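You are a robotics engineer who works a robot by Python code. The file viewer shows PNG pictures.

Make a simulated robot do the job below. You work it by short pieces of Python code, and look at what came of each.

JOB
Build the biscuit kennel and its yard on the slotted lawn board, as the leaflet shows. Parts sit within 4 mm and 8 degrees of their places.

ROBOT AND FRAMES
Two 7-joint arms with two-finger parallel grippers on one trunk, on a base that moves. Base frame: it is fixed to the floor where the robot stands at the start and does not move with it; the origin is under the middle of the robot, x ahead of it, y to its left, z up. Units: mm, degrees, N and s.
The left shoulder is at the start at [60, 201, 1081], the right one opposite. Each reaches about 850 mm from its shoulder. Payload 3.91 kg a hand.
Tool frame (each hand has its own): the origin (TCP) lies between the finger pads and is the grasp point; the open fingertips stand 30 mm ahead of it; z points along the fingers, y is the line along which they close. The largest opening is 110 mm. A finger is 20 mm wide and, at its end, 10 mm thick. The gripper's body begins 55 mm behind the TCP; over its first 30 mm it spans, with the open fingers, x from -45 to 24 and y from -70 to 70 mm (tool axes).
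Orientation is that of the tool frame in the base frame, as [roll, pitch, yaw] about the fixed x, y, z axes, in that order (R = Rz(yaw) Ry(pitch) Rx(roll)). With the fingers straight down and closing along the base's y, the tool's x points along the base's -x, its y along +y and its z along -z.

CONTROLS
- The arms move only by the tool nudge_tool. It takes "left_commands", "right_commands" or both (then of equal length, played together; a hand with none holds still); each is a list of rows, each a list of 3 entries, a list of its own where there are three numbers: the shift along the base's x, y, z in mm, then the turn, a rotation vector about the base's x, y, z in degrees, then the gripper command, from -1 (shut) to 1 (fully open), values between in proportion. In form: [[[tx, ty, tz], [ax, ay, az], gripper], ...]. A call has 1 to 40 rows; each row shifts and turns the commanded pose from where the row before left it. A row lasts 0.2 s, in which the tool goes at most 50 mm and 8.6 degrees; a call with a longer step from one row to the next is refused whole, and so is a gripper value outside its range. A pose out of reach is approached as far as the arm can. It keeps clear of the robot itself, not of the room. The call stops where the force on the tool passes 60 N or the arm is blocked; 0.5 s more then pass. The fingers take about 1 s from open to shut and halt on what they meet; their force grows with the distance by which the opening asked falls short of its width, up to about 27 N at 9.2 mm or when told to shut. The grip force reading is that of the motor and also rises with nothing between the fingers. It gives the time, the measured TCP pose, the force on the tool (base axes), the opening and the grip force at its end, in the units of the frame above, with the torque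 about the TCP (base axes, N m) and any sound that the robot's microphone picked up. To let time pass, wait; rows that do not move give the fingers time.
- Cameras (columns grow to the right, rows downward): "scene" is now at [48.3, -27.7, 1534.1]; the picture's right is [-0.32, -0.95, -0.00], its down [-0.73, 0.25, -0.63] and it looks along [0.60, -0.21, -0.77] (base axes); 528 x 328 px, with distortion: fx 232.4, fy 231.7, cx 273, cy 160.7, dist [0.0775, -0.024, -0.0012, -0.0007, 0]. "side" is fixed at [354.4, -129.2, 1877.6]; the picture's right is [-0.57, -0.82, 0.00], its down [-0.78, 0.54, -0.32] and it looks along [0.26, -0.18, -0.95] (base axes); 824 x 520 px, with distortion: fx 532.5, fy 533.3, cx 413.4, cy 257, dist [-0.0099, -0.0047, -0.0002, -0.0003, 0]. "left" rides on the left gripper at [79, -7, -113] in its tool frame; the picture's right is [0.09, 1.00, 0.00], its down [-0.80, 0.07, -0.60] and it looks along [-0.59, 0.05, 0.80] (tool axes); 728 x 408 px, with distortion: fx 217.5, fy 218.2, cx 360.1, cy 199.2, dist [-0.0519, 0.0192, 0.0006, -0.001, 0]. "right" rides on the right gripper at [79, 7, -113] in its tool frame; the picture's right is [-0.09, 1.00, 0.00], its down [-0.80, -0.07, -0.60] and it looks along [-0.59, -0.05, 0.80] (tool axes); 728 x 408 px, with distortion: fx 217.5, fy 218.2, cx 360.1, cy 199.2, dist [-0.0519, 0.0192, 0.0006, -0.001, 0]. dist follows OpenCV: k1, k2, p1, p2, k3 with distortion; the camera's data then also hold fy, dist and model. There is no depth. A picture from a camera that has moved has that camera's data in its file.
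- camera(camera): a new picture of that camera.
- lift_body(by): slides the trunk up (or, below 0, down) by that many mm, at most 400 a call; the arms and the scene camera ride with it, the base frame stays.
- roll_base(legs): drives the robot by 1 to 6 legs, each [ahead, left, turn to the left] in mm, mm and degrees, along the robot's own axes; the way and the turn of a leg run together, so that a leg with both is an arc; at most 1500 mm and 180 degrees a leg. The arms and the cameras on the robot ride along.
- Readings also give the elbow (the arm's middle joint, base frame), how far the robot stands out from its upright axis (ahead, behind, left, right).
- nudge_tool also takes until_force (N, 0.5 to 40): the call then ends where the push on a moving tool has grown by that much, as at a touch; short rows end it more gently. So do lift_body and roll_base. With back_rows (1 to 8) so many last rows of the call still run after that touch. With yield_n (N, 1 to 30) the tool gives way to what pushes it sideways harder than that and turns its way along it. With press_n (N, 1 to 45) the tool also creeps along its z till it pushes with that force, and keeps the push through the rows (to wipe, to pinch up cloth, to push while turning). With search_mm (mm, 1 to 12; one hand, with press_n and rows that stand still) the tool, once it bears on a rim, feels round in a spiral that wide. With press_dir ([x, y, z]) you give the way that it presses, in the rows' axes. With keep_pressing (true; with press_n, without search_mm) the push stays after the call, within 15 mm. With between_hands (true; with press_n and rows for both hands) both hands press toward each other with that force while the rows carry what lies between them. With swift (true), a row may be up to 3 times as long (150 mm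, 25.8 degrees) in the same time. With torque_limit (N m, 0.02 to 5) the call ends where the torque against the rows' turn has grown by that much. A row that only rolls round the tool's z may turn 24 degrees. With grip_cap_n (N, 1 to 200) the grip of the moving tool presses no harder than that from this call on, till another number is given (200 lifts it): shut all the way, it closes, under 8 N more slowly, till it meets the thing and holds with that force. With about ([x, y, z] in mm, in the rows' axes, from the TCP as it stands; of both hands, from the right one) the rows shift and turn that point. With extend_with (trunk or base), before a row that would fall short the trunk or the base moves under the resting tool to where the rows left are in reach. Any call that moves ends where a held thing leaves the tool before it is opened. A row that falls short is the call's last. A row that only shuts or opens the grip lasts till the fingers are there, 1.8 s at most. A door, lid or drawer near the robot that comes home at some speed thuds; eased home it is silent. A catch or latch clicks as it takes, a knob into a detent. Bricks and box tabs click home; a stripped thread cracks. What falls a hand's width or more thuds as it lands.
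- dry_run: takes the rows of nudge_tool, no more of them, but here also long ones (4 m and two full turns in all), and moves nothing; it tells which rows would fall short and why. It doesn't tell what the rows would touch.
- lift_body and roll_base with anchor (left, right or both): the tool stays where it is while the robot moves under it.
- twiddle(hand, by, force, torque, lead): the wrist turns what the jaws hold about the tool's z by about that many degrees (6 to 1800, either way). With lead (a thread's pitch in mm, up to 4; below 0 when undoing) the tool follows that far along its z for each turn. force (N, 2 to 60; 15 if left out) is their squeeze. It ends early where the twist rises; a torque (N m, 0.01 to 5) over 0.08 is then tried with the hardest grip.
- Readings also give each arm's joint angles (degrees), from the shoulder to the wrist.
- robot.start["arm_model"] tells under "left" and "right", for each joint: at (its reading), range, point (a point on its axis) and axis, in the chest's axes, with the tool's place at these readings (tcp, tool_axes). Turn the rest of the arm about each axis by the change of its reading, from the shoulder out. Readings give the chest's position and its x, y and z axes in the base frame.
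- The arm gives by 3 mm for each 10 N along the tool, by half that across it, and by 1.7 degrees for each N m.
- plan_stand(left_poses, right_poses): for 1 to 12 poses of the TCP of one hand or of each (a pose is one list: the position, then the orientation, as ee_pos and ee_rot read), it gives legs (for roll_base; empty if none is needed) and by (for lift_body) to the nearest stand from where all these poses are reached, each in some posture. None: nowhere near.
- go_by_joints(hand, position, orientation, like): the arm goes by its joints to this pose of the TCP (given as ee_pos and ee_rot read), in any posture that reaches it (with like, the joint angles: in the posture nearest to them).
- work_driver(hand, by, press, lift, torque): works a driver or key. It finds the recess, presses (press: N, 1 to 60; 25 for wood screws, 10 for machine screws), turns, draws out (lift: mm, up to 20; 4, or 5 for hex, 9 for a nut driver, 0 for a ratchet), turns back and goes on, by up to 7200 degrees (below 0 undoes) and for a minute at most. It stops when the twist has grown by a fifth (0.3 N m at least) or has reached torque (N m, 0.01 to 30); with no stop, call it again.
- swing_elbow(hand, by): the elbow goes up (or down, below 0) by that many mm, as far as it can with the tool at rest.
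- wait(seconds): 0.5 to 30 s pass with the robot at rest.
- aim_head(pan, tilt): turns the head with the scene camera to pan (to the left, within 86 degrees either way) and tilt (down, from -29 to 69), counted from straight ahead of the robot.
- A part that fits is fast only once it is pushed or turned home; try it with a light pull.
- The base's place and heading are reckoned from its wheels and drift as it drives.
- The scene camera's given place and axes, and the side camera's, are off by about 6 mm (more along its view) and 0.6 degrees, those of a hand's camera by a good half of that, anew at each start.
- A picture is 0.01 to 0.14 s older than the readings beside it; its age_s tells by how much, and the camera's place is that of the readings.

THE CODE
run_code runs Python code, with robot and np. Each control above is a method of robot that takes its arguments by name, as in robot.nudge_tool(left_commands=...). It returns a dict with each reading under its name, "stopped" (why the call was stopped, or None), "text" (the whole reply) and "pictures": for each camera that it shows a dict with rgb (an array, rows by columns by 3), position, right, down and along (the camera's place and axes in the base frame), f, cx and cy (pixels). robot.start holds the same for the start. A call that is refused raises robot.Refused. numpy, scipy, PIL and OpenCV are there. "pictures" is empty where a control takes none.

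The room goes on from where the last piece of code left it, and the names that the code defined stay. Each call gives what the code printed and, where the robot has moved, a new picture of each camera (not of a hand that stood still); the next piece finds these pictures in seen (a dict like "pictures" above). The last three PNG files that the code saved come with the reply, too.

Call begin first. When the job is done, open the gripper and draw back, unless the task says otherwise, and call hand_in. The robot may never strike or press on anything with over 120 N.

Request:
begin()

```text
The code runs in /workdir/runs/start0.
t: 0.0
left_ee_pos: [444.8, -43.0, 1102.8]
left_ee_rot: [179.9, 0.0, -180.0]
left_wrist_force: [0.1, -0.2, 0.8]
left_torque: [0.0, -0.01, 0.01]
left_opening: 110.0
left_grasp_force: 0.0
left_joint angles: [-42.6, 38.4, -6.1, 77.7, -12.4, 76.8, 41.6]
left_elbow: [214.2, 157.5, 1380.6]
right_ee_pos: [371.4, -425.1, 1037.9]
right_ee_rot: [179.8, -0.1, 180.0]
right_wrist_force: [0.6, -0.3, 0.6]
right_torque: [0.01, -0.02, 0.02]
right_opening: 109.9
right_grasp_force: 0.0
right_joint angles: [26.6, 8.7, 0.5, 100.7, -20.3, 62.9, -18.1]
right_elbow: [107.4, -337.1, 1389.8]
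trunk travel left (down, up): [-525.0, 65.0]
robot x, y, heading: [0.6, -1.7, 0.1]
stands out: [497.0, 287.0, 298.0, 495.0]
chest position: [1.3, -1.2, 1081.4]
chest axes: [[1.0, 0.0, -0.0016], [0.0, 1.0, 0.0011], [0.0016, -0.0011, 1.0]]
head pan, tilt: [-18.9, 50.6]
at 0 s; pictures: scene, right, left, side
```

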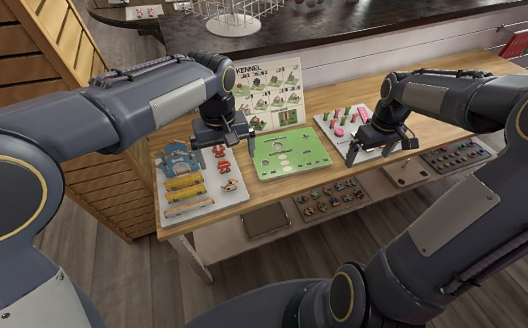

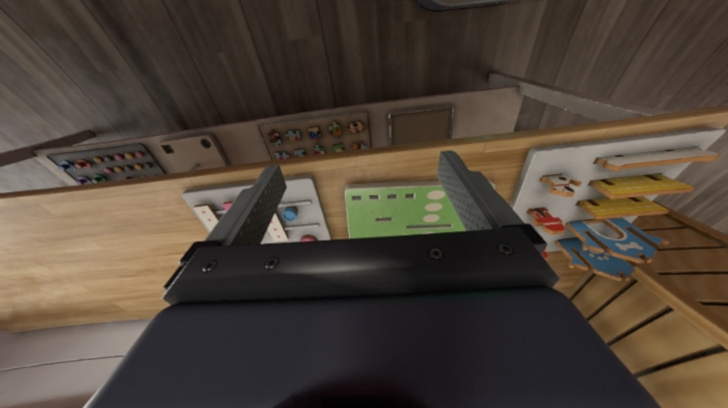

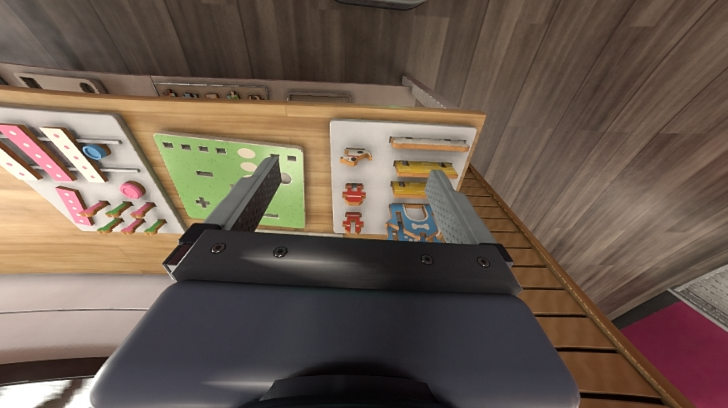

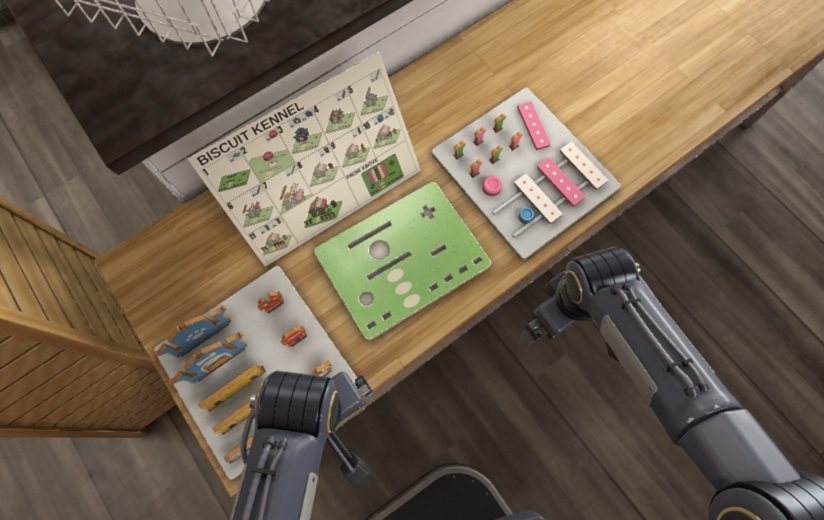

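```python
import cv2, numpy as np
from PIL import Image
print(robot.start.keys())
P=robot.start['pictures']
for k,v in P.items():
    print(k,{a:(b if a!='rgb' else b.shape) for a,b in v.items()})
def save(img,name,box=None,s=1):
    if box is not None:
        x0,y0,x1,y1=box; img=img[y0:y1,x0:x1]
    if s!=1: img=cv2.resize(img,None,fx=s,fy=s,interpolation=cv2.INTER_CUBIC)
    Image.fromarray(img).save(name)
save(P['side']['rgb'],'a.png',(170,40,440,280),5)
save(P['side']['rgb'],'b.png',(130,70,640,490),3)
print(robot.start['arm_model'])
```

```text
dict_keys(['stopped', 'text', 't', 'left_ee_pos', 'left_ee_rot', 'left_wrist_force', 'left_torque', 'left_opening', 'left_grasp_force', 'left_joint angles', 'left_elbow', 'right_ee_pos', 'right_ee_rot', 'right_wrist_force', 'right_torque', 'right_opening', 'right_grasp_force', 'right_joint angles', 'right_elbow', 'trunk travel left (down, up)', 'robot x, y, heading', 'stands out', 'chest position', 'chest axes', 'head pan, tilt', 'pictures', 'arm_model'])
scene {'position': array([  48.3,  -27.7, 1534.1]), 'right': array([-3.246e-01, -9.458e-01, -5.000e-04]), 'down': array([-0.7315,  0.2514, -0.6338]), 'along': array([ 0.5996, -0.2054, -0.7735]), 'f': 232.4, 'cx': 273.0, 'cy': 160.7, 'fy': 231.7, 'dist': array([ 0.0775, -0.024 , -0.0012, -0.0007,  0.    ]), 'model': 'radial', 'age_s': 0.023, 'rgb': (328, 528, 3)}
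right {'position': array([ 292.7, -417.7, 1151.4]), 'right': array([0.0878, 0.9961, 0.0013]), 'down': array([ 0.8015, -0.0714,  0.5938]), 'along': array([ 0.5916, -0.0511, -0.8046]), 'f': 217.5, 'cx': 360.1, 'cy': 199.2, 'fy': 218.2, 'dist': array([-0.0519,  0.0192,  0.0006, -0.001 ,  0.    ]), 'model': 'radial', 'age_s': 0.046, 'rgb': (408, 728, 3)}
left {'position': array([ 364.2,  -51.4, 1214.1]), 'right': array([-0.087 ,  0.9962,  0.0018]), 'down': array([0.8013, 0.0689, 0.5943]), 'along': array([ 0.592 ,  0.0531, -0.8043]), 'f': 217.5, 'cx': 360.1, 'cy': 199.2, 'fy': 218.2, 'dist': array([-0.0519,  0.0192,  0.0006, -0.001 ,  0.    ]), 'model': 'radial', 'age_s': 0.037, 'rgb': (408, 728, 3)}
side {'position': array([ 354.4, -129.2, 1877.6]), 'right': array([-0.5689, -0.8224,  0.    ]), 'down': array([-0.7799,  0.5395, -0.3173]), 'along': array([ 0.261 , -0.1805, -0.9483]), 'f': 532.5, 'cx': 413.4, 'cy': 257.0, 'fy': 533.3, 'dist': array([-0.0099, -0.0047, -0.0002, -0.0003,  0.    ]), 'model': 'radial', 'age_s': 0.115, 'rgb': (520, 824, 3)}
{'left': {'at': [-42.58, 38.35, -6.11, 77.67, -12.38, 76.81, 41.55], 'range': [[-129.0, 129.0], [-84.0, 118.0], [-147.0, 147.0], [2.0, 152.0], [-164.0, 164.0], [-115.0, 115.0], [-172.0, 172.0]], 'point': [[58.5, 147.2, -151.0], [58.3, 202.6, 0.1], [104.5, 190.0, 89.5], [212.2, 160.5, 298.0], [285.0, 96.0, 275.5], [439.7, -41.1, 227.6], [439.9, -41.2, 157.6]], 'axis': [[-0.0015, 0.3439, 0.939], [0.6771, 0.6914, -0.2522], [-0.4555, 0.1246, -0.8815], [0.6117, 0.7632, -0.2082], [-0.7292, 0.646, 0.2258], [0.6633, 0.7484, 0.0006], [-0.0023, 0.0012, 1.0]], 'slides': [False, False, False, False, False, False, False], 'tcp': [440.2, -41.3, 22.6], 'tool_axes': [[-1.0, 0.0, -0.0023], [0.0, 1.0, -0.0012], [0.0023, -0.0012, -1.0]]}, 'right': {'at':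 [26.6, 8.74, 0.47, 100.66, -20.28, 62.95, -18.05], 'range': [[-129.0, 129.0], [-84.0, 118.0], [-147.0, 147.0], [2.0, 152.0], [-164.0, 164.0], [-115.0, 115.0], [-172.0, 172.0]], 'point': [[58.5, -145.2, -150.7], [58.3, -200.2, 0.5], [71.9, -241.0, 92.4], [103.7, -336.0, 306.7], [188.4, -363.7, 261.5], [368.2, -422.3, 165.5], [368.4, -422.4, 95.5]], 'axis': [[0.0015, 0.3419, -0.9398], [0.4473, 0.8403, 0.3064], [0.1344, -0.4018, 0.9058], [0.44, 0.8432, 0.3088], [0.8477, -0.2766, -0.4527], [0.31, 0.9507, -0.0003], [0.0022, -0.0011, -1.0]], 'slides': [False, False, False, False, False, False, False], 'tcp': [368.7, -422.6, -39.5], 'tool_axes': [[-1.0, 0.0001, -0.0022], [0.0001, 1.0, -0.0011], [0.0022, -0.0011, -1.0]]}}
at 0 s; pictures: a.png, b.png
```

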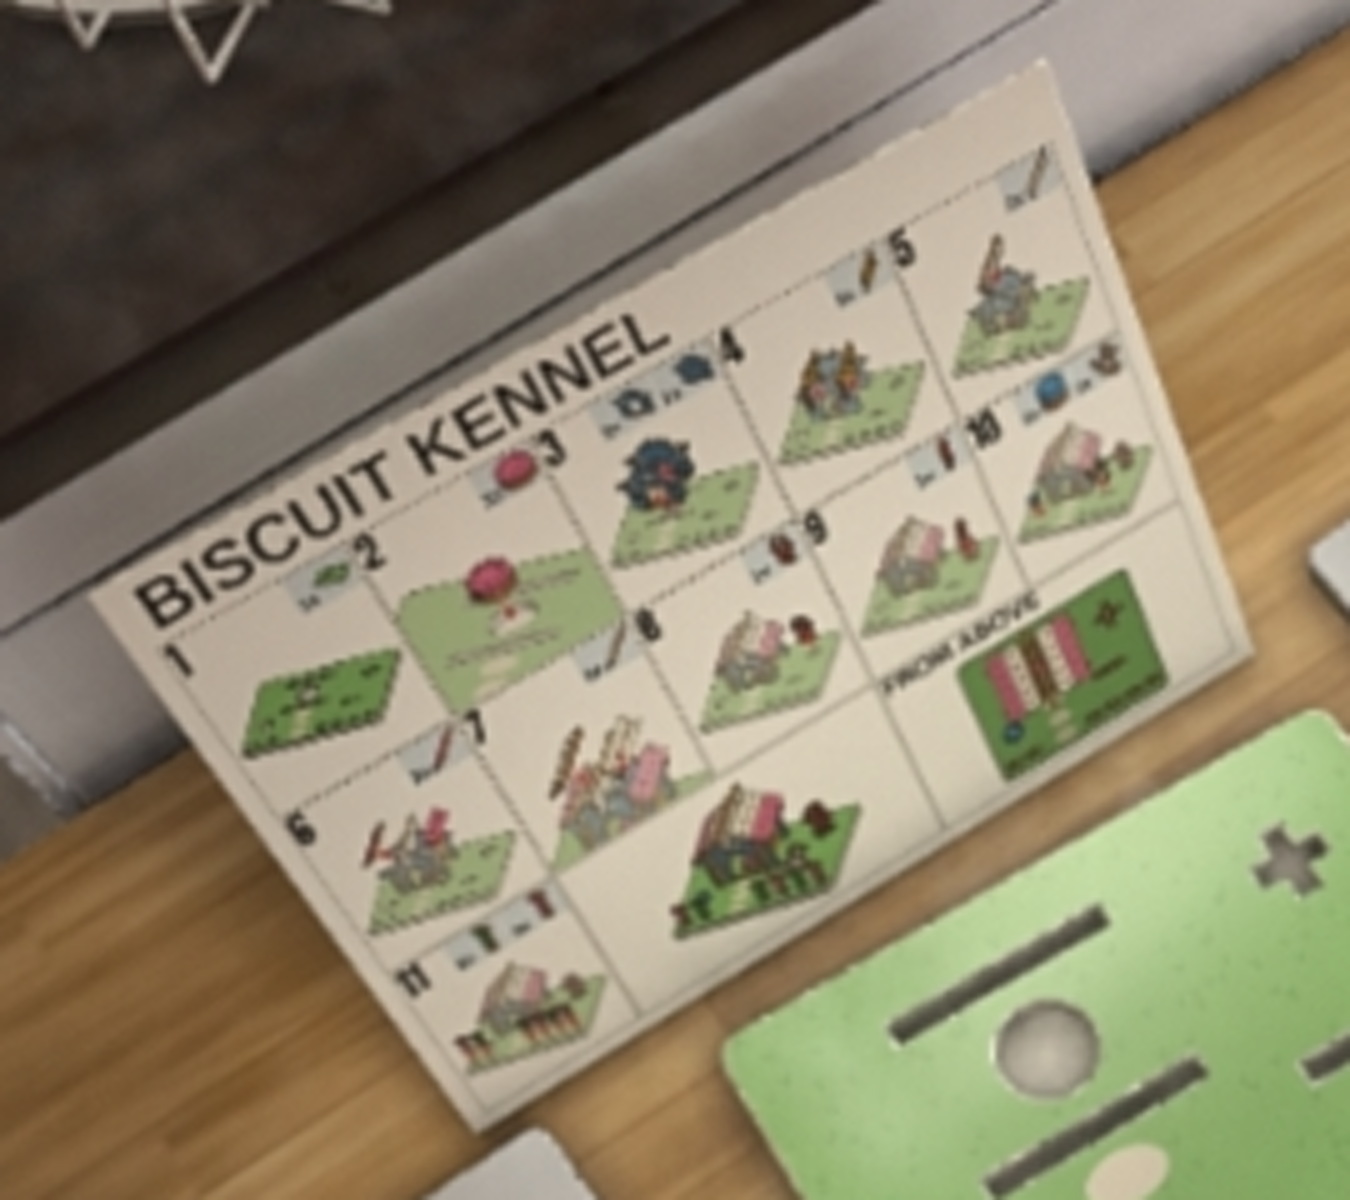

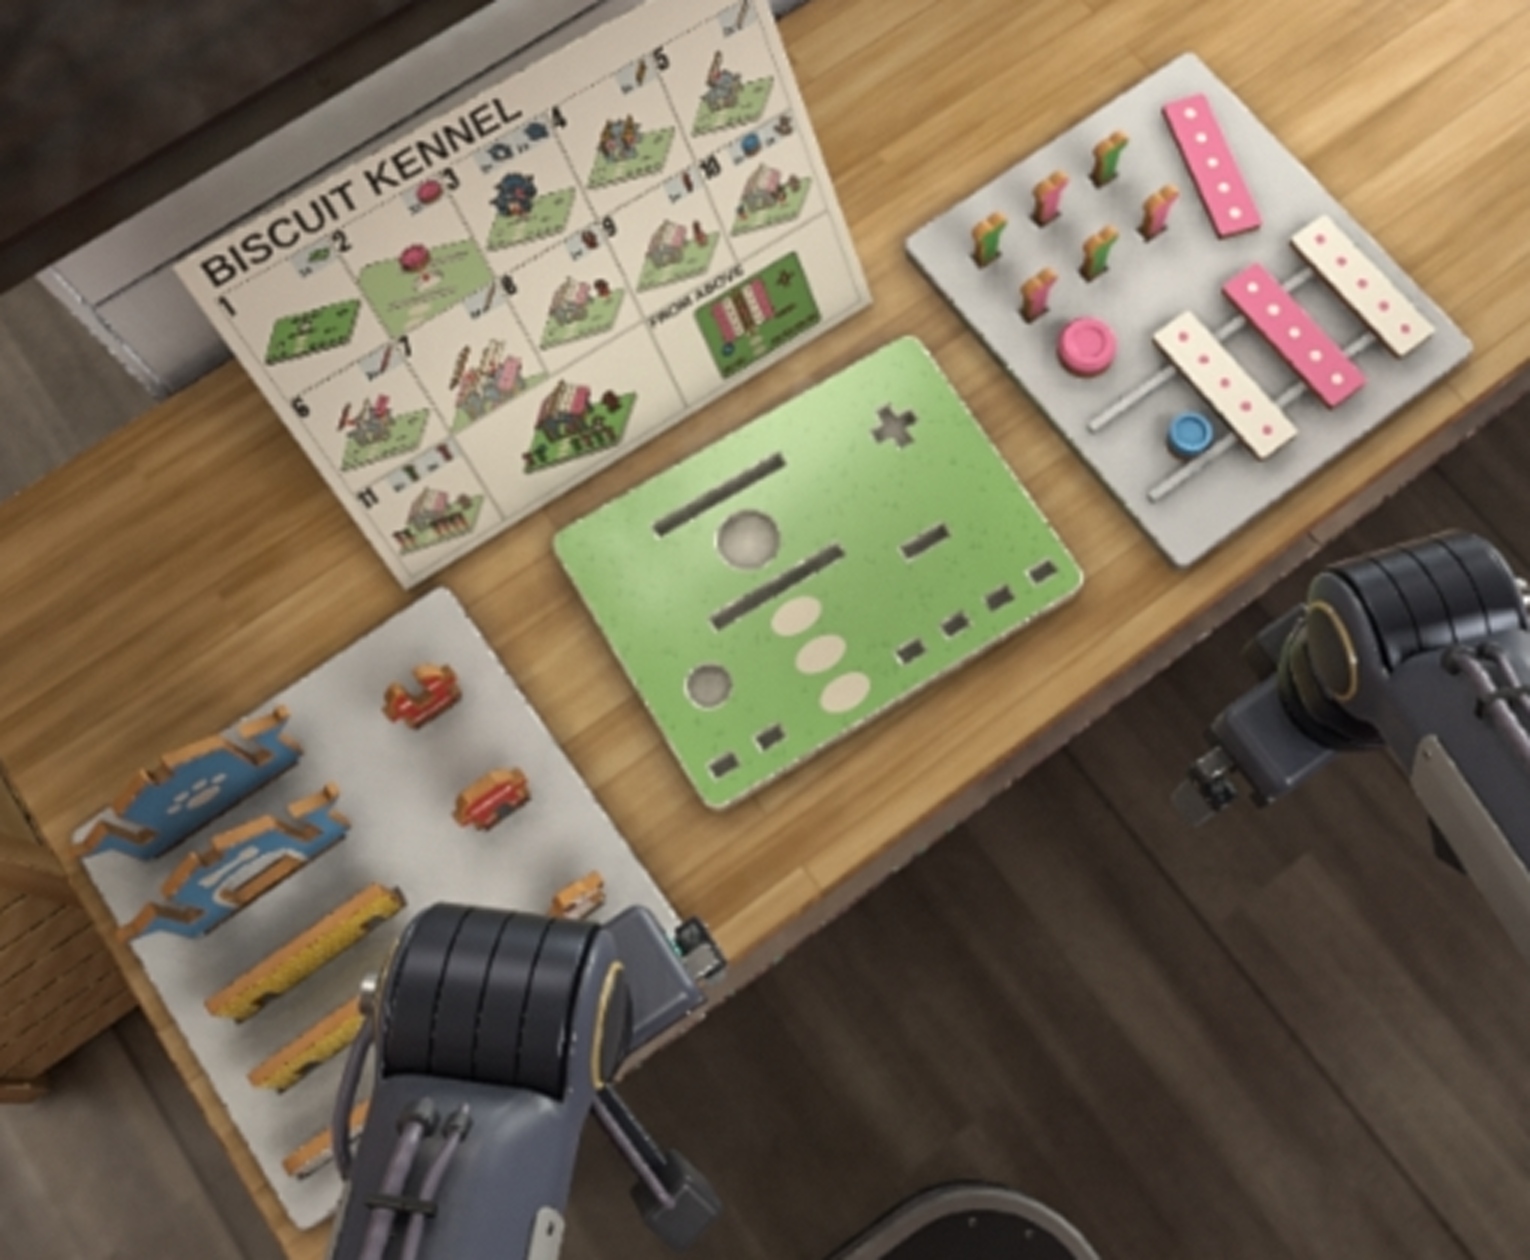

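```python
from scipy.spatial.transform import Rotation as Rot
np.set_printoptions(precision=1,suppress=True,linewidth=160)
def Kof(c): return np.array([[c['f'],0,c['cx']],[0,c['fy'],c['cy']],[0,0,1.]])
def Rof(c):
    R=np.array([c['right'],c['down'],c['along']],float)
    u,s,vt=np.linalg.svd(R); return u@vt
def ray(c,uv):
    p=cv2.undistortPointsIter(np.array(uv,float).reshape(-1,1,2),Kof(c),np.array(c['dist'],float),None,None,(3,50,1e-9)).reshape(-1,2)
    d=np.c_[p,np.ones(len(p))]@Rof(c)
    return d/np.linalg.norm(d,axis=1,keepdims=True)
def proj(c,Pw):
    Pw=np.array(Pw,float).reshape(-1,3)
    X=(Pw-c['position'])@Rof(c).T
    uv,_=cv2.projectPoints(X,np.zeros(3),np.zeros(3),Kof(c),np.array(c['dist'],float))
    return uv.reshape(-1,2)
def onz(c,uv,z):
    d=ray(c,uv); t=(z-c['position'][2])/d[:,2]
    return c['position']+d*t[:,None]
def tri(obs):
    A=np.zeros((3,3));b=np.zeros(3)
    for c,uv in obs:
        d=ray(c,uv)[0];M=np.eye(3)-np.outer(d,d);A+=M;b+=M@c['position']
    X=np.linalg.solve(A,b)
    return X,[float(np.round(np.linalg.norm(proj(c,X)[0]-uv),1)) for c,uv in obs]
S=P['side'];L=P['left'];Rr=P['right'];C=P['scene']
print('board FL',tri([(S,(368.5,340)),(L,(303,148)),(C,(260,180))]))
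print('board FR',tri([(S,(492,263)),(L,(153,132)),(C,(332,163)),(Rr,(345,186))]))
print('board BL',tri([(S,(314,250)),(L,(305,228))]))
print('leaf TR',tri([(S,(379,52)),(C,(300,57))]))
print('leaf BR',tri([(S,(420,171)),(C,(306,123))]))
print('pink',tri([(S,(492,185)),(L,(132,189)),(C,(339,132))]))
save(C['rgb'],'a.png',(130,40,450,250),5)
save(L['rgb'],'b.png',(0,80,500,260),3)
```

```text
board FL (array([ 563.6, -155.5,  769.5]), [1.9, 1.1, 1.5])
board FR (array([ 550.5, -472.2,  763. ]), [1.5, 3.6, 1.9, 3.8])
board BL (array([ 793.8, -167.1,  780.1]), [0.8, 0.7])
leaf TR (array([ 981.6, -478. , 1012.1]), [1.2, 0.5])
leaf BR (array([ 832.8, -475. ,  750.2]), [1.4, 0.7])
pink (array([ 695.9, -578.1,  783.3]), [1.8, 1.4, 1.4])
at 0 s; pictures: a.png, b.png
```

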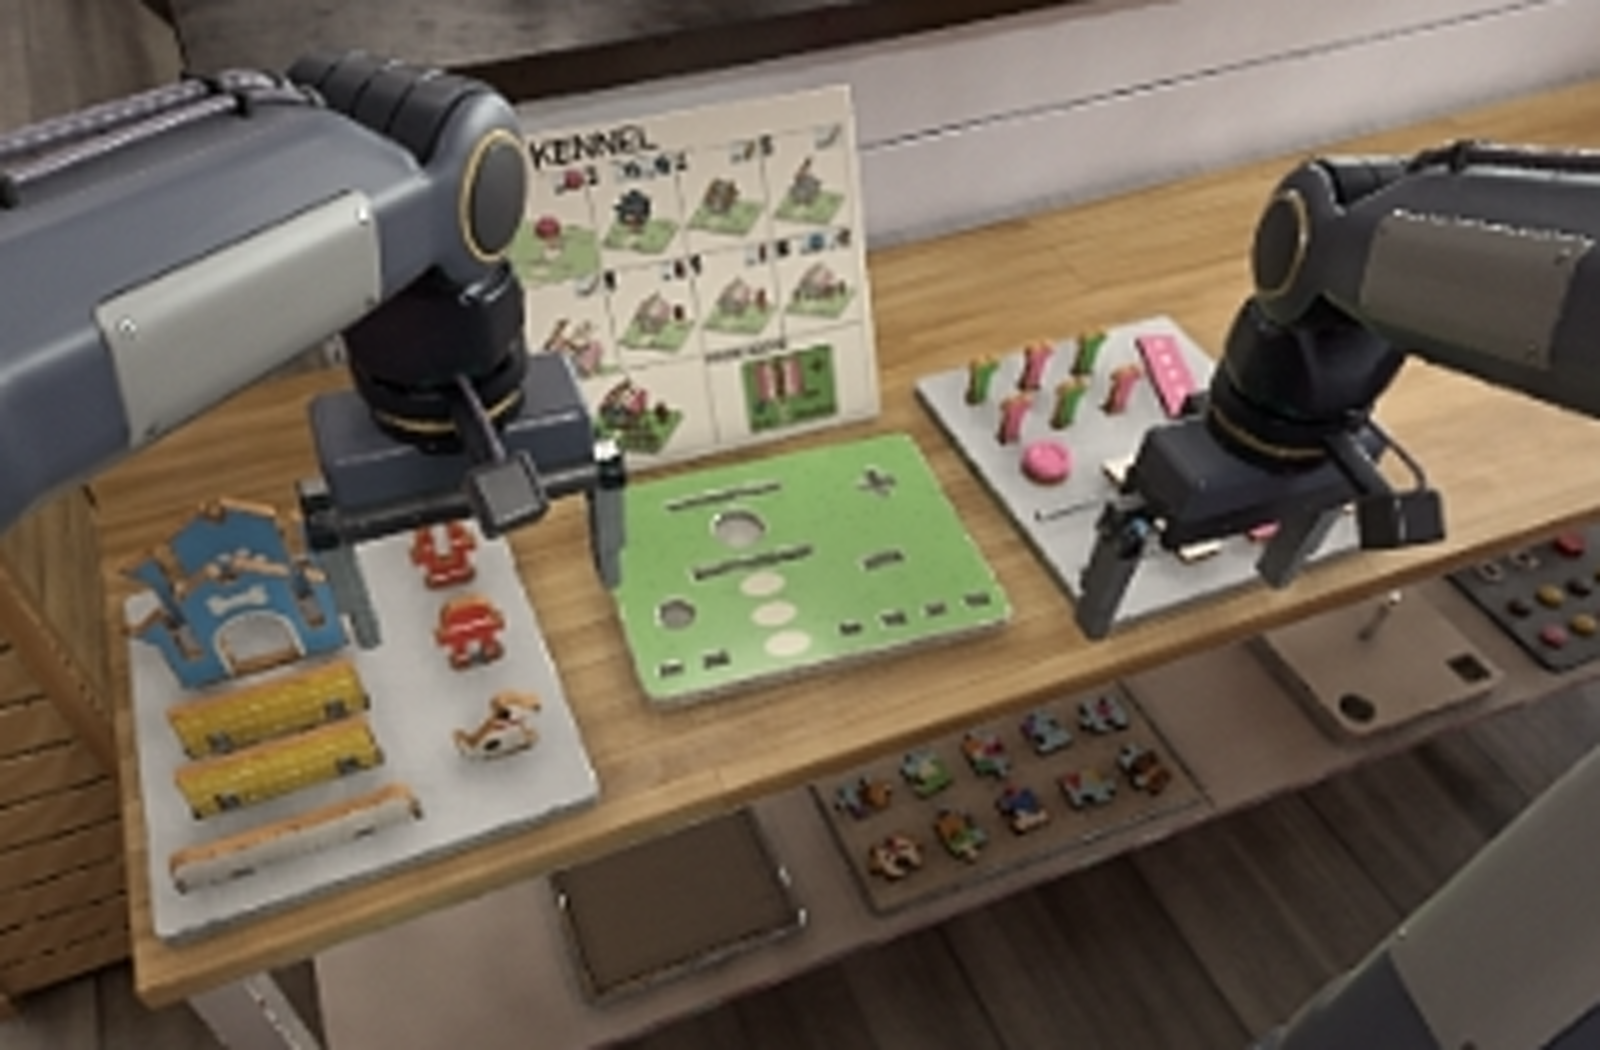

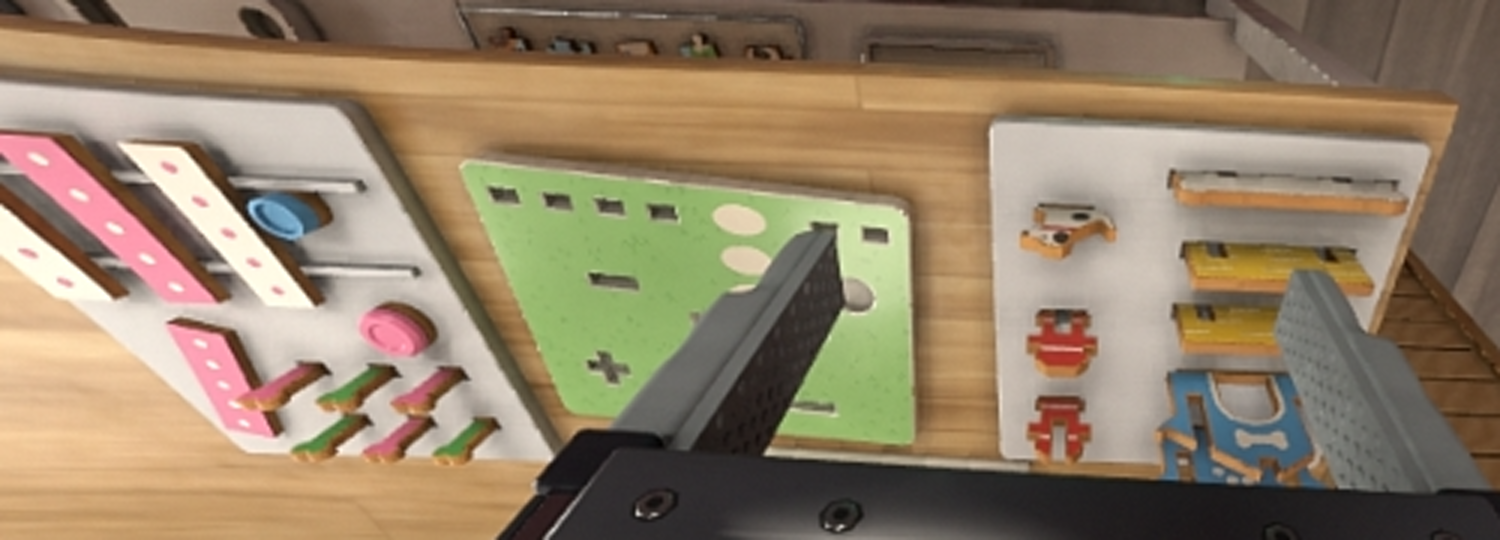

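```python
print(onz(S,[(440,464),(490,478),(370,515)],150),onz(S,[(440,464),(490,478),(370,515)],300))
print('table edge',onz(S,[(232,497),(400,375),(600,232),(800,80)],755))
r=robot.aim_head(pan=-75,tilt=65)
print(r['text'])
c=robot.camera(camera='scene')['pictures']['scene']
save(c['rgb'],'a.png',None,2)
r=robot.aim_head(pan=0,tilt=60)
```

```text
[[ 240.3 -148.4  150. ]
 [ 122.4 -249.2  150. ]
 [ 243.2  103.4  150. ]] [[ 250.2 -146.7  300. ]
 [ 142.5 -238.8  300. ]
 [ 252.8   83.2  300. ]]
table edge [[  460.4   224.9   755. ]
 [  467.5  -173.7   755. ]
 [  472.1  -723.9   755. ]
 [  494.7 -1413.7   755. ]]
t: 1.6
left_ee_pos: [445.3, -42.9, 1103.1]
left_ee_rot: [179.9, 0.0, -180.0]
left_wrist_force: [0.2, -0.7, -0.3]
left_torque: [0.0, -0.02, -0.03]
left_opening: 110.0
left_grasp_force: 0.0
left_joint angles: [-42.5, 38.4, -6.1, 77.5, -12.4, 77.0, 41.5]
left_elbow: [214.1, 158.8, 1377.0]
right_ee_pos: [371.5, -425.4, 1037.9]
right_ee_rot: [179.8, -0.1, 180.0]
right_wrist_force: [0.2, -0.5, -0.3]
right_torque: [0.03, -0.03, -0.01]
right_opening: 109.9
right_grasp_force: 0.0
right_joint angles: [26.6, 8.8, 0.5, 100.5, -20.2, 63.0, -18.1]
right_elbow: [107.4, -337.1, 1389.8]
trunk travel left (down, up): [-525.0, 65.0]
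robot x, y, heading: [0.6, -1.7, 0.1]
stands out: [497.0, 287.0, 298.0, 495.0]
chest position: [1.3, -1.2, 1081.4]
chest axes: [[1.0, 0.0, -0.0016], [0.0, 1.0, 0.0011], [0.0016, -0.0011, 1.0]]
head pan, tilt: [-74.9, 65.1]
at 4 s; pictures: scene, side, a.png
```

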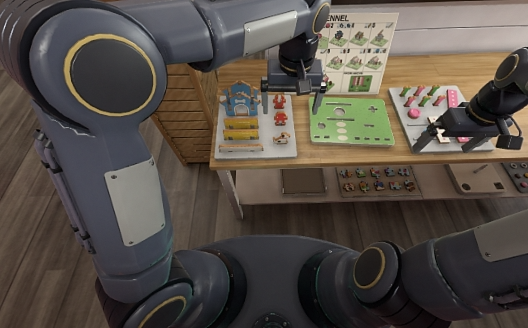

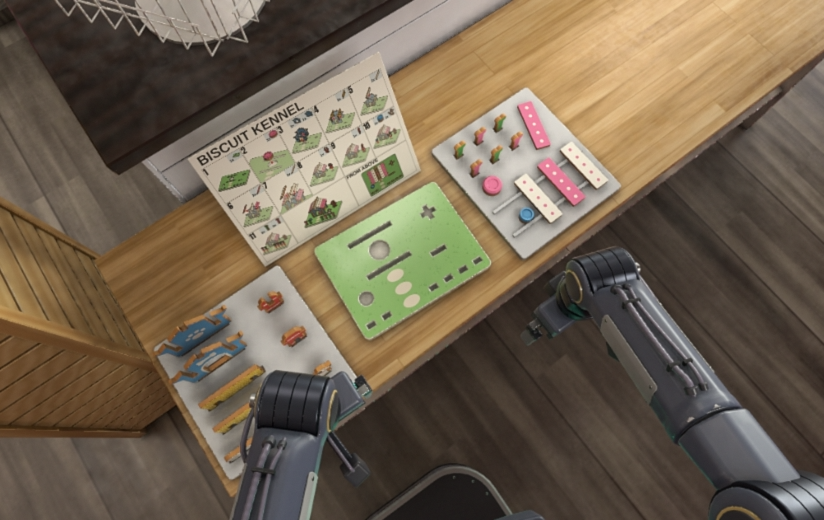

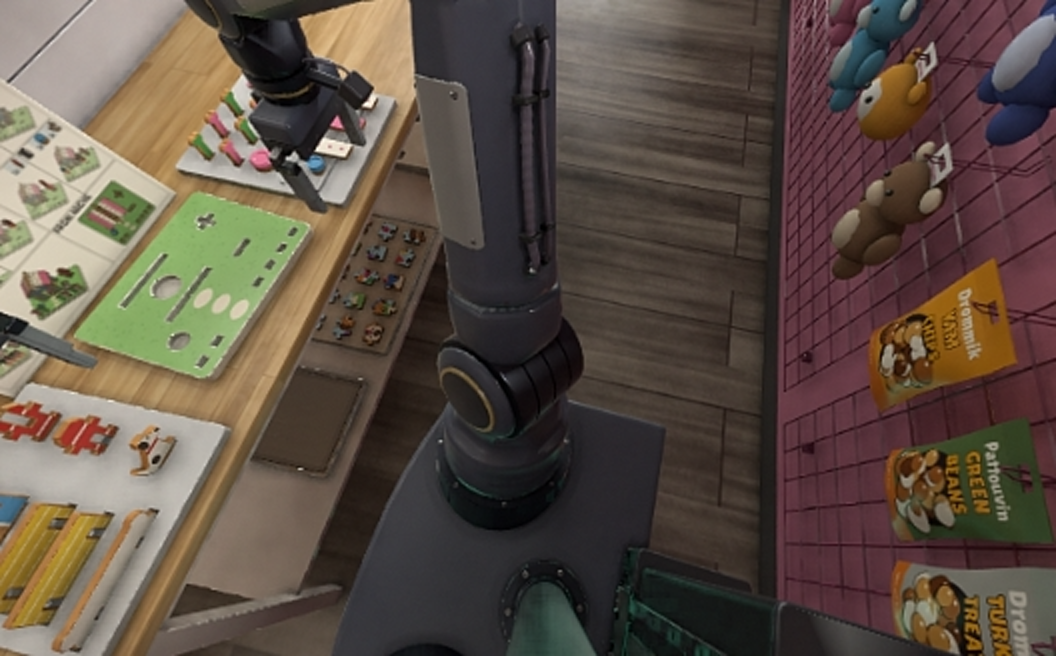

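```python
r=robot.roll_base(legs=[[160,0,0],[0,-300,0]])
print(r['text'])
r=robot.aim_head(pan=0,tilt=55)
```

```text
t: 6.4
left_ee_pos: [602.7, -350.3, 1102.1]
left_ee_rot: [179.8, 0.0, 179.8]
left_wrist_force: [-0.3, -0.3, 0.2]
left_torque: [0.04, -0.01, 0.0]
left_opening: 110.0
left_grasp_force: 0.0
left_joint angles: [-42.4, 38.2, -6.1, 77.8, -12.4, 76.8, 41.4]
left_elbow: [372.2, -145.2, 1380.5]
right_ee_pos: [528.4, -731.0, 1038.4]
right_ee_rot: [179.9, -0.1, 179.7]
right_wrist_force: [-0.9, -0.1, -0.1]
right_torque: [0.07, -0.02, 0.0]
right_opening: 109.9
right_grasp_force: 0.1
right_joint angles: [26.4, 8.6, 0.6, 100.7, -20.3, 63.1, -17.7]
right_elbow: [262.4, -640.2, 1387.2]
trunk travel left (down, up): [-525.0, 65.0]
robot x, y, heading: [160.5, -301.4, -0.3]
stands out: [497.0, 287.0, 295.0, 496.0]
chest position: [158.7, -307.3, 1080.4]
chest axes: [[1.0, -0.0043, -0.0016], [0.0044, 1.0, 0.0038], [0.0016, -0.0038, 1.0]]
head pan, tilt: [-0.1, 60.0]
at 8 s; pictures: scene, right, left, side
```

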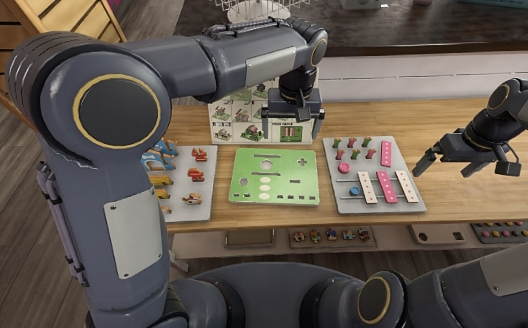

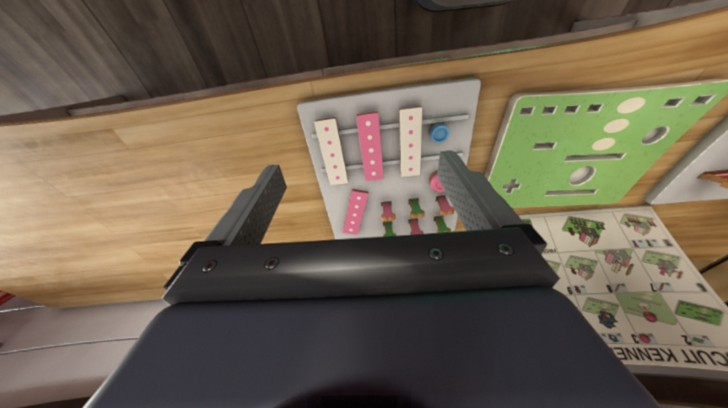

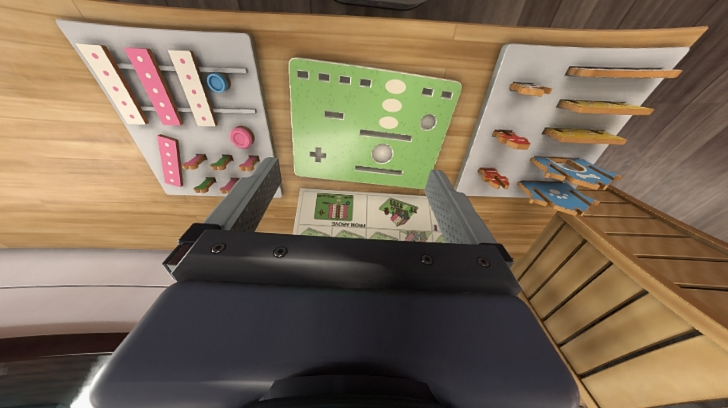

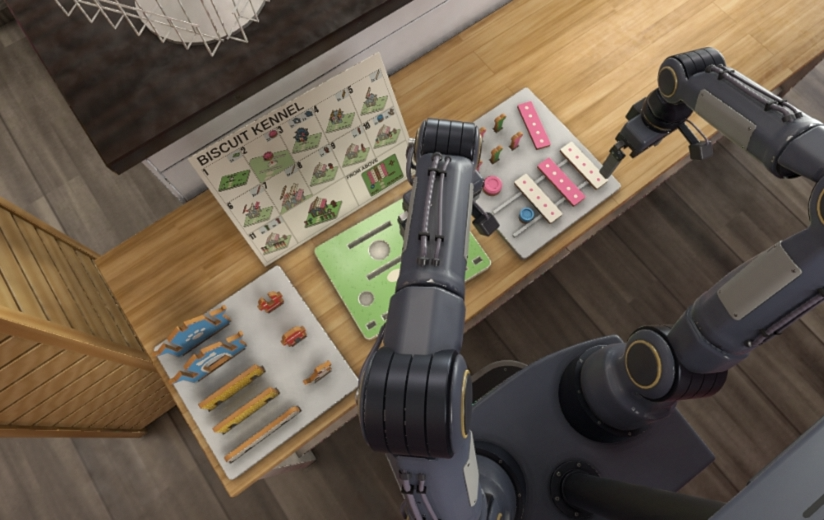

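```python
import pickle,time
st=dict(r)
GR={'left':1.0,'right':1.0}
def upd(r):
    for k,v in r.items():
        if k not in('pictures','text'): st[k]=v
    return r
def pose(h): return np.array(st[h+'_ee_pos'],float),Rot.from_euler('xyz',st[h+'_ee_rot'],degrees=True)
R0=Rot.from_matrix(np.array([[-1,0,0],[0,1,0],[0,0,-1.]]))
def ori(yaw=0,pitch=0,roll=0):
    # yaw about base z; pitch>0 points fingers forward (+x before the yaw); roll about x before the yaw
    return Rot.from_euler('z',yaw,degrees=True)*Rot.from_euler('y',-pitch,degrees=True)*Rot.from_euler('x',roll,degrees=True)*R0
def mkrows(h,p,R=None,step=30,astep=7,g=None,frm=None):
    p0,Ra=pose(h) if frm is None else frm
    d=np.array(p,float)-p0
    rv=np.zeros(3) if R is None else (R*Ra.inv()).as_rotvec(degrees=True)
    n=int(max(1,np.ceil(np.linalg.norm(d)/step),np.ceil(np.linalg.norm(rv)/astep)))
    g=GR[h] if g is None else g
    return [[(d/n).tolist(),(rv/n).tolist(),g] for i in range(n)]
def brief(h):
    p,R=pose(h)
    return f"{h} p={p} rot={np.array(st[h+'_ee_rot'])} F={np.array(st[h+'_wrist_force'])} T={st[h+'_torque']} open={st[h+'_opening']} gf={st[h+'_grasp_force']}"
def nudge(h,rows,**kw):
    r=None
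    for i in range(0,len(rows),40):
        r=upd(robot.nudge_tool(**{h+'_commands':rows[i:i+40]},**kw))
        if r['stopped']:
            print('STOPPED:',r['stopped']);break
    for k in r:
        if 'sound' in k or 'heard' in k: print(k,r[k])
    return r
def move(h,p,R=None,step=30,astep=7,v=True,**kw):
    r=nudge(h,mkrows(h,p,R,step,astep),**kw)
    if v: print(brief(h),'err',pose(h)[0]-p)
    return r
def cam(n): 
    r=robot.camera(camera=n); return r['pictures'][n]
CO={'left':np.array([79,-7,-113.]),'right':np.array([79,7,-113.])}
def tcp_for_cam(h,cp,R): return np.array(cp,float)-R.apply(CO[h])
nL=np.array([0.867,0,-0.499])
R=ori(0,40)
p=tcp_for_cam('left',np.array([907,-270,885])-300*nL,R)
print(p)
print(robot.dry_run(left_commands=mkrows('left',p,R))['text'])
r=move('left',p,R)
print(r['text']); print(r['pictures'].keys())
c=cam('left'); LF=[c]
save(c['rgb'][::-1,::-1],'a.png',(150,130,580,408),3)
```

```text
[ 780.1 -263.   998.9]
every row is in reach
left p=[ 780.2 -261.9  998.7] rot=[179.6  39.9 179.6] F=[ 0.7 -0.8  0. ] T=[0.03, 0.04, 0.0] open=110.0 gf=0.2 err [ 0.1  1.1 -0.2]
t: 9.7
left_ee_pos: [780.2, -261.9, 998.7]
left_ee_rot: [179.6, 39.9, 179.6]
left_wrist_force: [0.7, -0.8, 0.0]
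left_torque: [0.03, 0.04, 0.0]
left_opening: 110.0
left_grasp_force: 0.2
left_joint angles: [-40.5, 48.8, -27.9, 89.1, -38.2, 18.6, 53.2]
left_elbow: [411.9, -179.9, 1347.8]
right_ee_pos: [528.0, -730.4, 1039.2]
right_ee_rot: [180.0, -0.1, 179.7]
right_wrist_force: [0.0, -0.3, 0.1]
right_torque: [0.0, 0.0, 0.03]
right_opening: 109.9
right_grasp_force: 0.0
right_joint angles: [26.6, 8.8, 0.4, 100.6, -20.2, 63.0, -18.2]
right_elbow: [264.5, -640.5, 1387.4]
left joints allow a turn about the tool's z of: [250.0, -200.0]
trunk travel left (down, up): [-525.0, 65.0]
robot x, y, heading: [159.0, -303.6, -0.4]
stands out: [649.0, 287.0, 298.0, 495.0]
chest position: [160.4, -305.2, 1081.1]
chest axes: [[1.0, -0.0044, -0.0017], [0.0044, 1.0, 0.001], [0.0017, -0.001, 1.0]]
head pan, tilt: [0.0, 55.0]
dict_keys([])
at 10 s; pictures: scene, left, side, a.png
```

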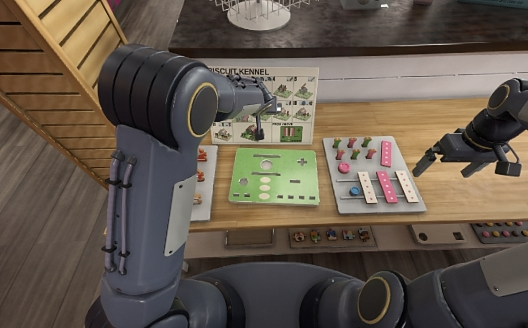

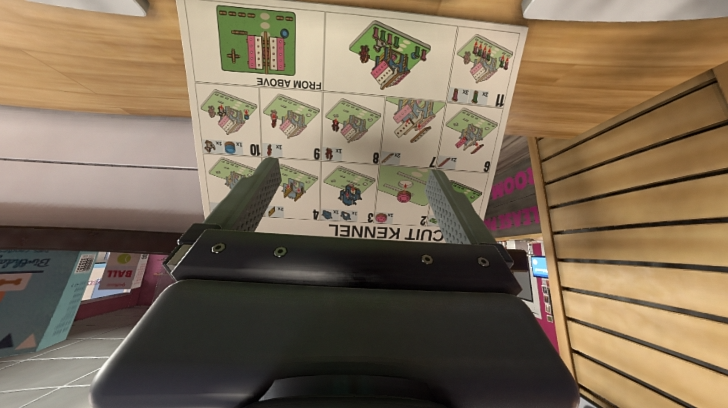

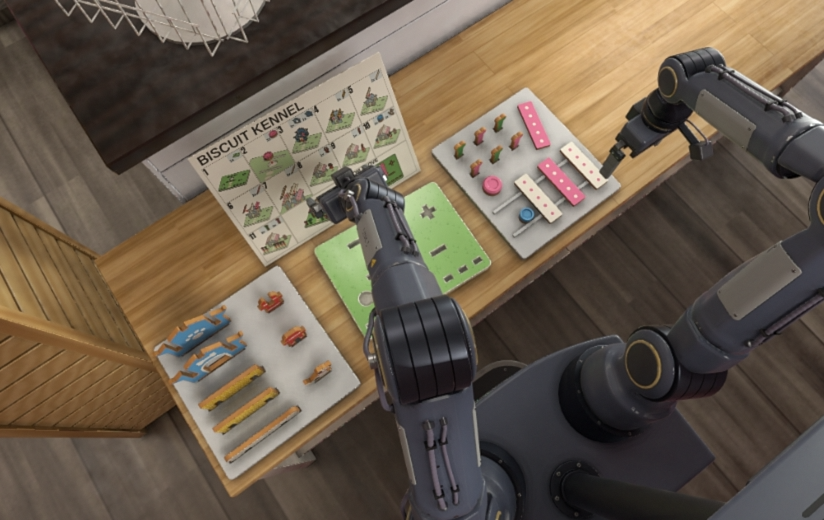

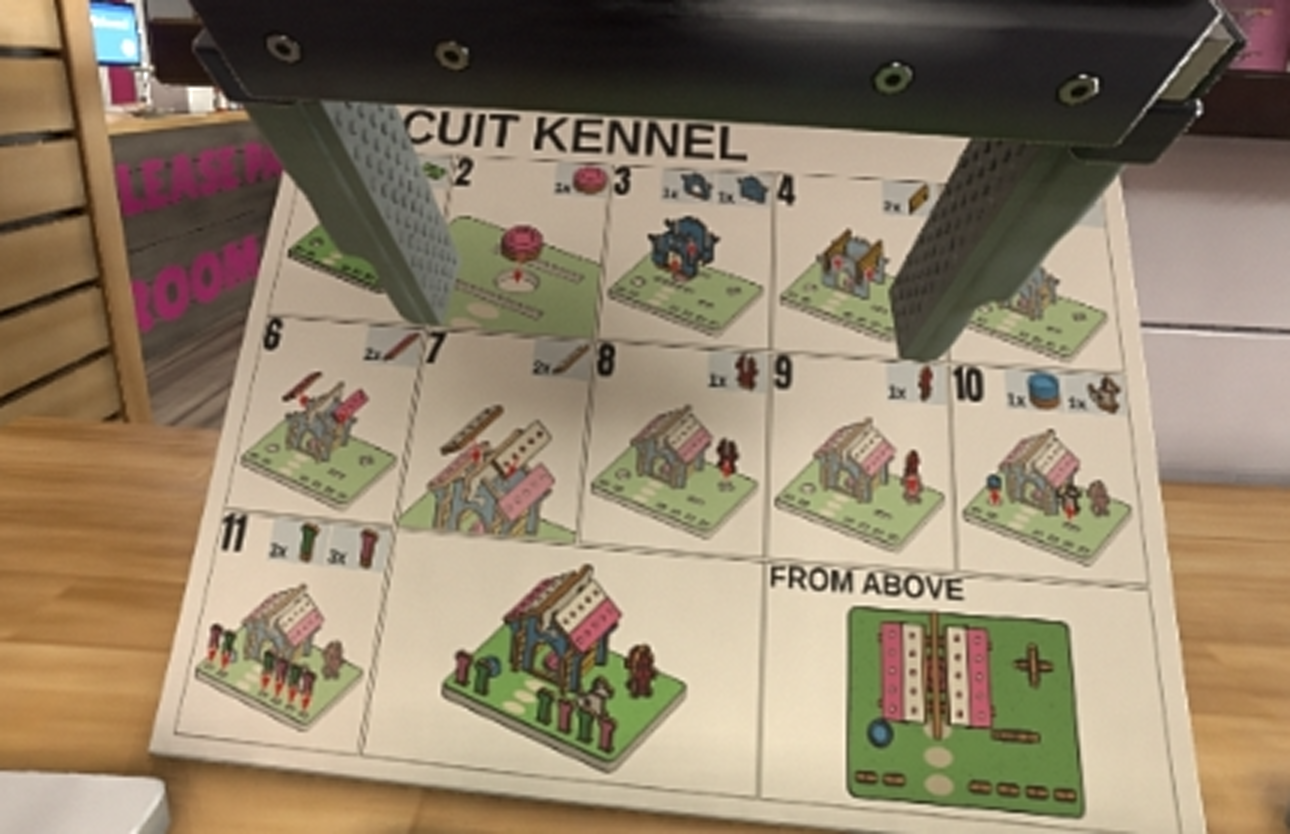

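```python
def un(x,y): return (727-(150+(x+.5)/3-.5),407-(130+(y+.5)/3-.5))
def us(x,y): return (170+(x+.5)/5-.5,40+(y+.5)/5-.5)
prs=[((152,750),(477,1132)),((1146,588),(1178,503)),((762,563),(878,685)),((758,798),(944,828)),((360,754),(642,1015)),((612,168),(540,455)),((590,180),(515,470)),((1043,388),(1050,390)),((521,243),(490,578))]
pts=[]
for a,b in prs:
    X,e=tri([(c,un(*a)),(S,us(*b))]);print(X,e);pts.append(X)
pts=np.array(pts);m=pts.mean(0);n=np.linalg.svd(pts-m)[2][2];n*=np.sign(n[0]);print(m,n*100,(pts-m)@n)
```

```text
[835.3 -61.5 753.7] [2.2, 0.8]
[ 872.5 -463.8  846.6] [1.7, 0.7]
[ 871.2 -308.4  846.8] [0.0, 0.0]
[ 827.9 -307.8  779.4] [1.3, 0.7]
[ 837.3 -150.1  762.6] [2.2, 0.9]
[ 955.9 -230.6  989.8] [0.8, 0.6]
[ 960.4 -219.8  982.7] [0.6, 0.4]
[ 913.9 -429.4  911.9] [0.5, 0.3]
[ 943.9 -190.3  953.2] [0.4, 0.3]
[ 890.9 -262.4  869.6] [ 86.4  -3.7 -50.2] [ 2.7  3.  -3.9 -7.5  3.2 -5.3  1.8  4.8  1.2]
at 10 s; pictures: none, as the robot has not moved
```

```python
LM=m.copy();nL=n.copy()
eU=np.cross(nL,[0,0,1.]);eU/=np.linalg.norm(eU)   # to the right (-y)
eV=np.cross(eU,nL)
print(eU*100,eV*100)
for X in pts: print((X-LM)@eU,(X-LM)@eV)
def rect(c,o,eu,ev,w,h,s):
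    uu,vv=np.meshgrid((np.arange(int(w*s))+.5)/s-w/2,h/2-(np.arange(int(h*s))+.5)/s)
    Pw=o+uu[...,None]*eu+vv[...,None]*ev
    X=(Pw.reshape(-1,3)-c['position'])@Rof(c).T
    x=X[:,0]/X[:,2];y=X[:,1]/X[:,2];k1,k2,p1,p2,k3=c['dist'];r2=x*x+y*y
    f=1+k1*r2+k2*r2*r2
    xd=x*f+2*p1*x*y+p2*(r2+2*x*x);yd=y*f+p1*(r2+2*y*y)+2*p2*x*y
    mx=(xd*c['f']+c['cx']).reshape(uu.shape).astype(np.float32);my=(yd*c['fy']+c['cy']).reshape(uu.shape).astype(np.float32)
    return cv2.remap(c['rgb'],mx,my,cv2.INTER_LANCZOS4)
R=ori(-2.4,40)
cells={}
for name,u,v in [('3',5,95),('45',125,95),('12',-115,95),('67',-115,0),('8',5,0),('910',125,0)]:
    tg=LM+u*eU+v*eV
    move('left',tcp_for_cam('left',tg+10*eV-195*nL,R),R,v=False)
    cells[name]=(cam('left'),tg)
print(brief('left'))
save(np.vstack([rect(*cells[k],eU,eV,190,110,6) for k in['12','67']]),'a.png')
save(np.vstack([rect(*cells[k],eU,eV,190,110,6) for k in['3','8']]),'b.png')
save(np.vstack([rect(*cells[k],eU,eV,190,110,6) for k in['45','910']]),'c.png')
```

```text
[ -4.3 -99.9   0. ] [50.1 -2.1 86.5]
-198.3667118056664 -132.50425765545899
201.95564066113738 -24.827605284288847
46.74965415104825 -28.645298739448215
48.05002375447316 -108.67695154294032
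-109.88491806789992 -121.88515311293021
-34.55055277741781 135.86518329208897
-45.50417955113512 131.74509119079954
165.83941749132754 51.63319835407698
-74.28837385586723 97.29579349810179
left p=[ 854.9 -378.7  938.6] rot=[179.9  39.9 177.8] F=[-0.5  0.2  0.1] T=[0.02, 0.04, 0.01] open=110.0 gf=0.1
at 20 s; pictures: scene, left, side, a.png, b.png, c.png
```

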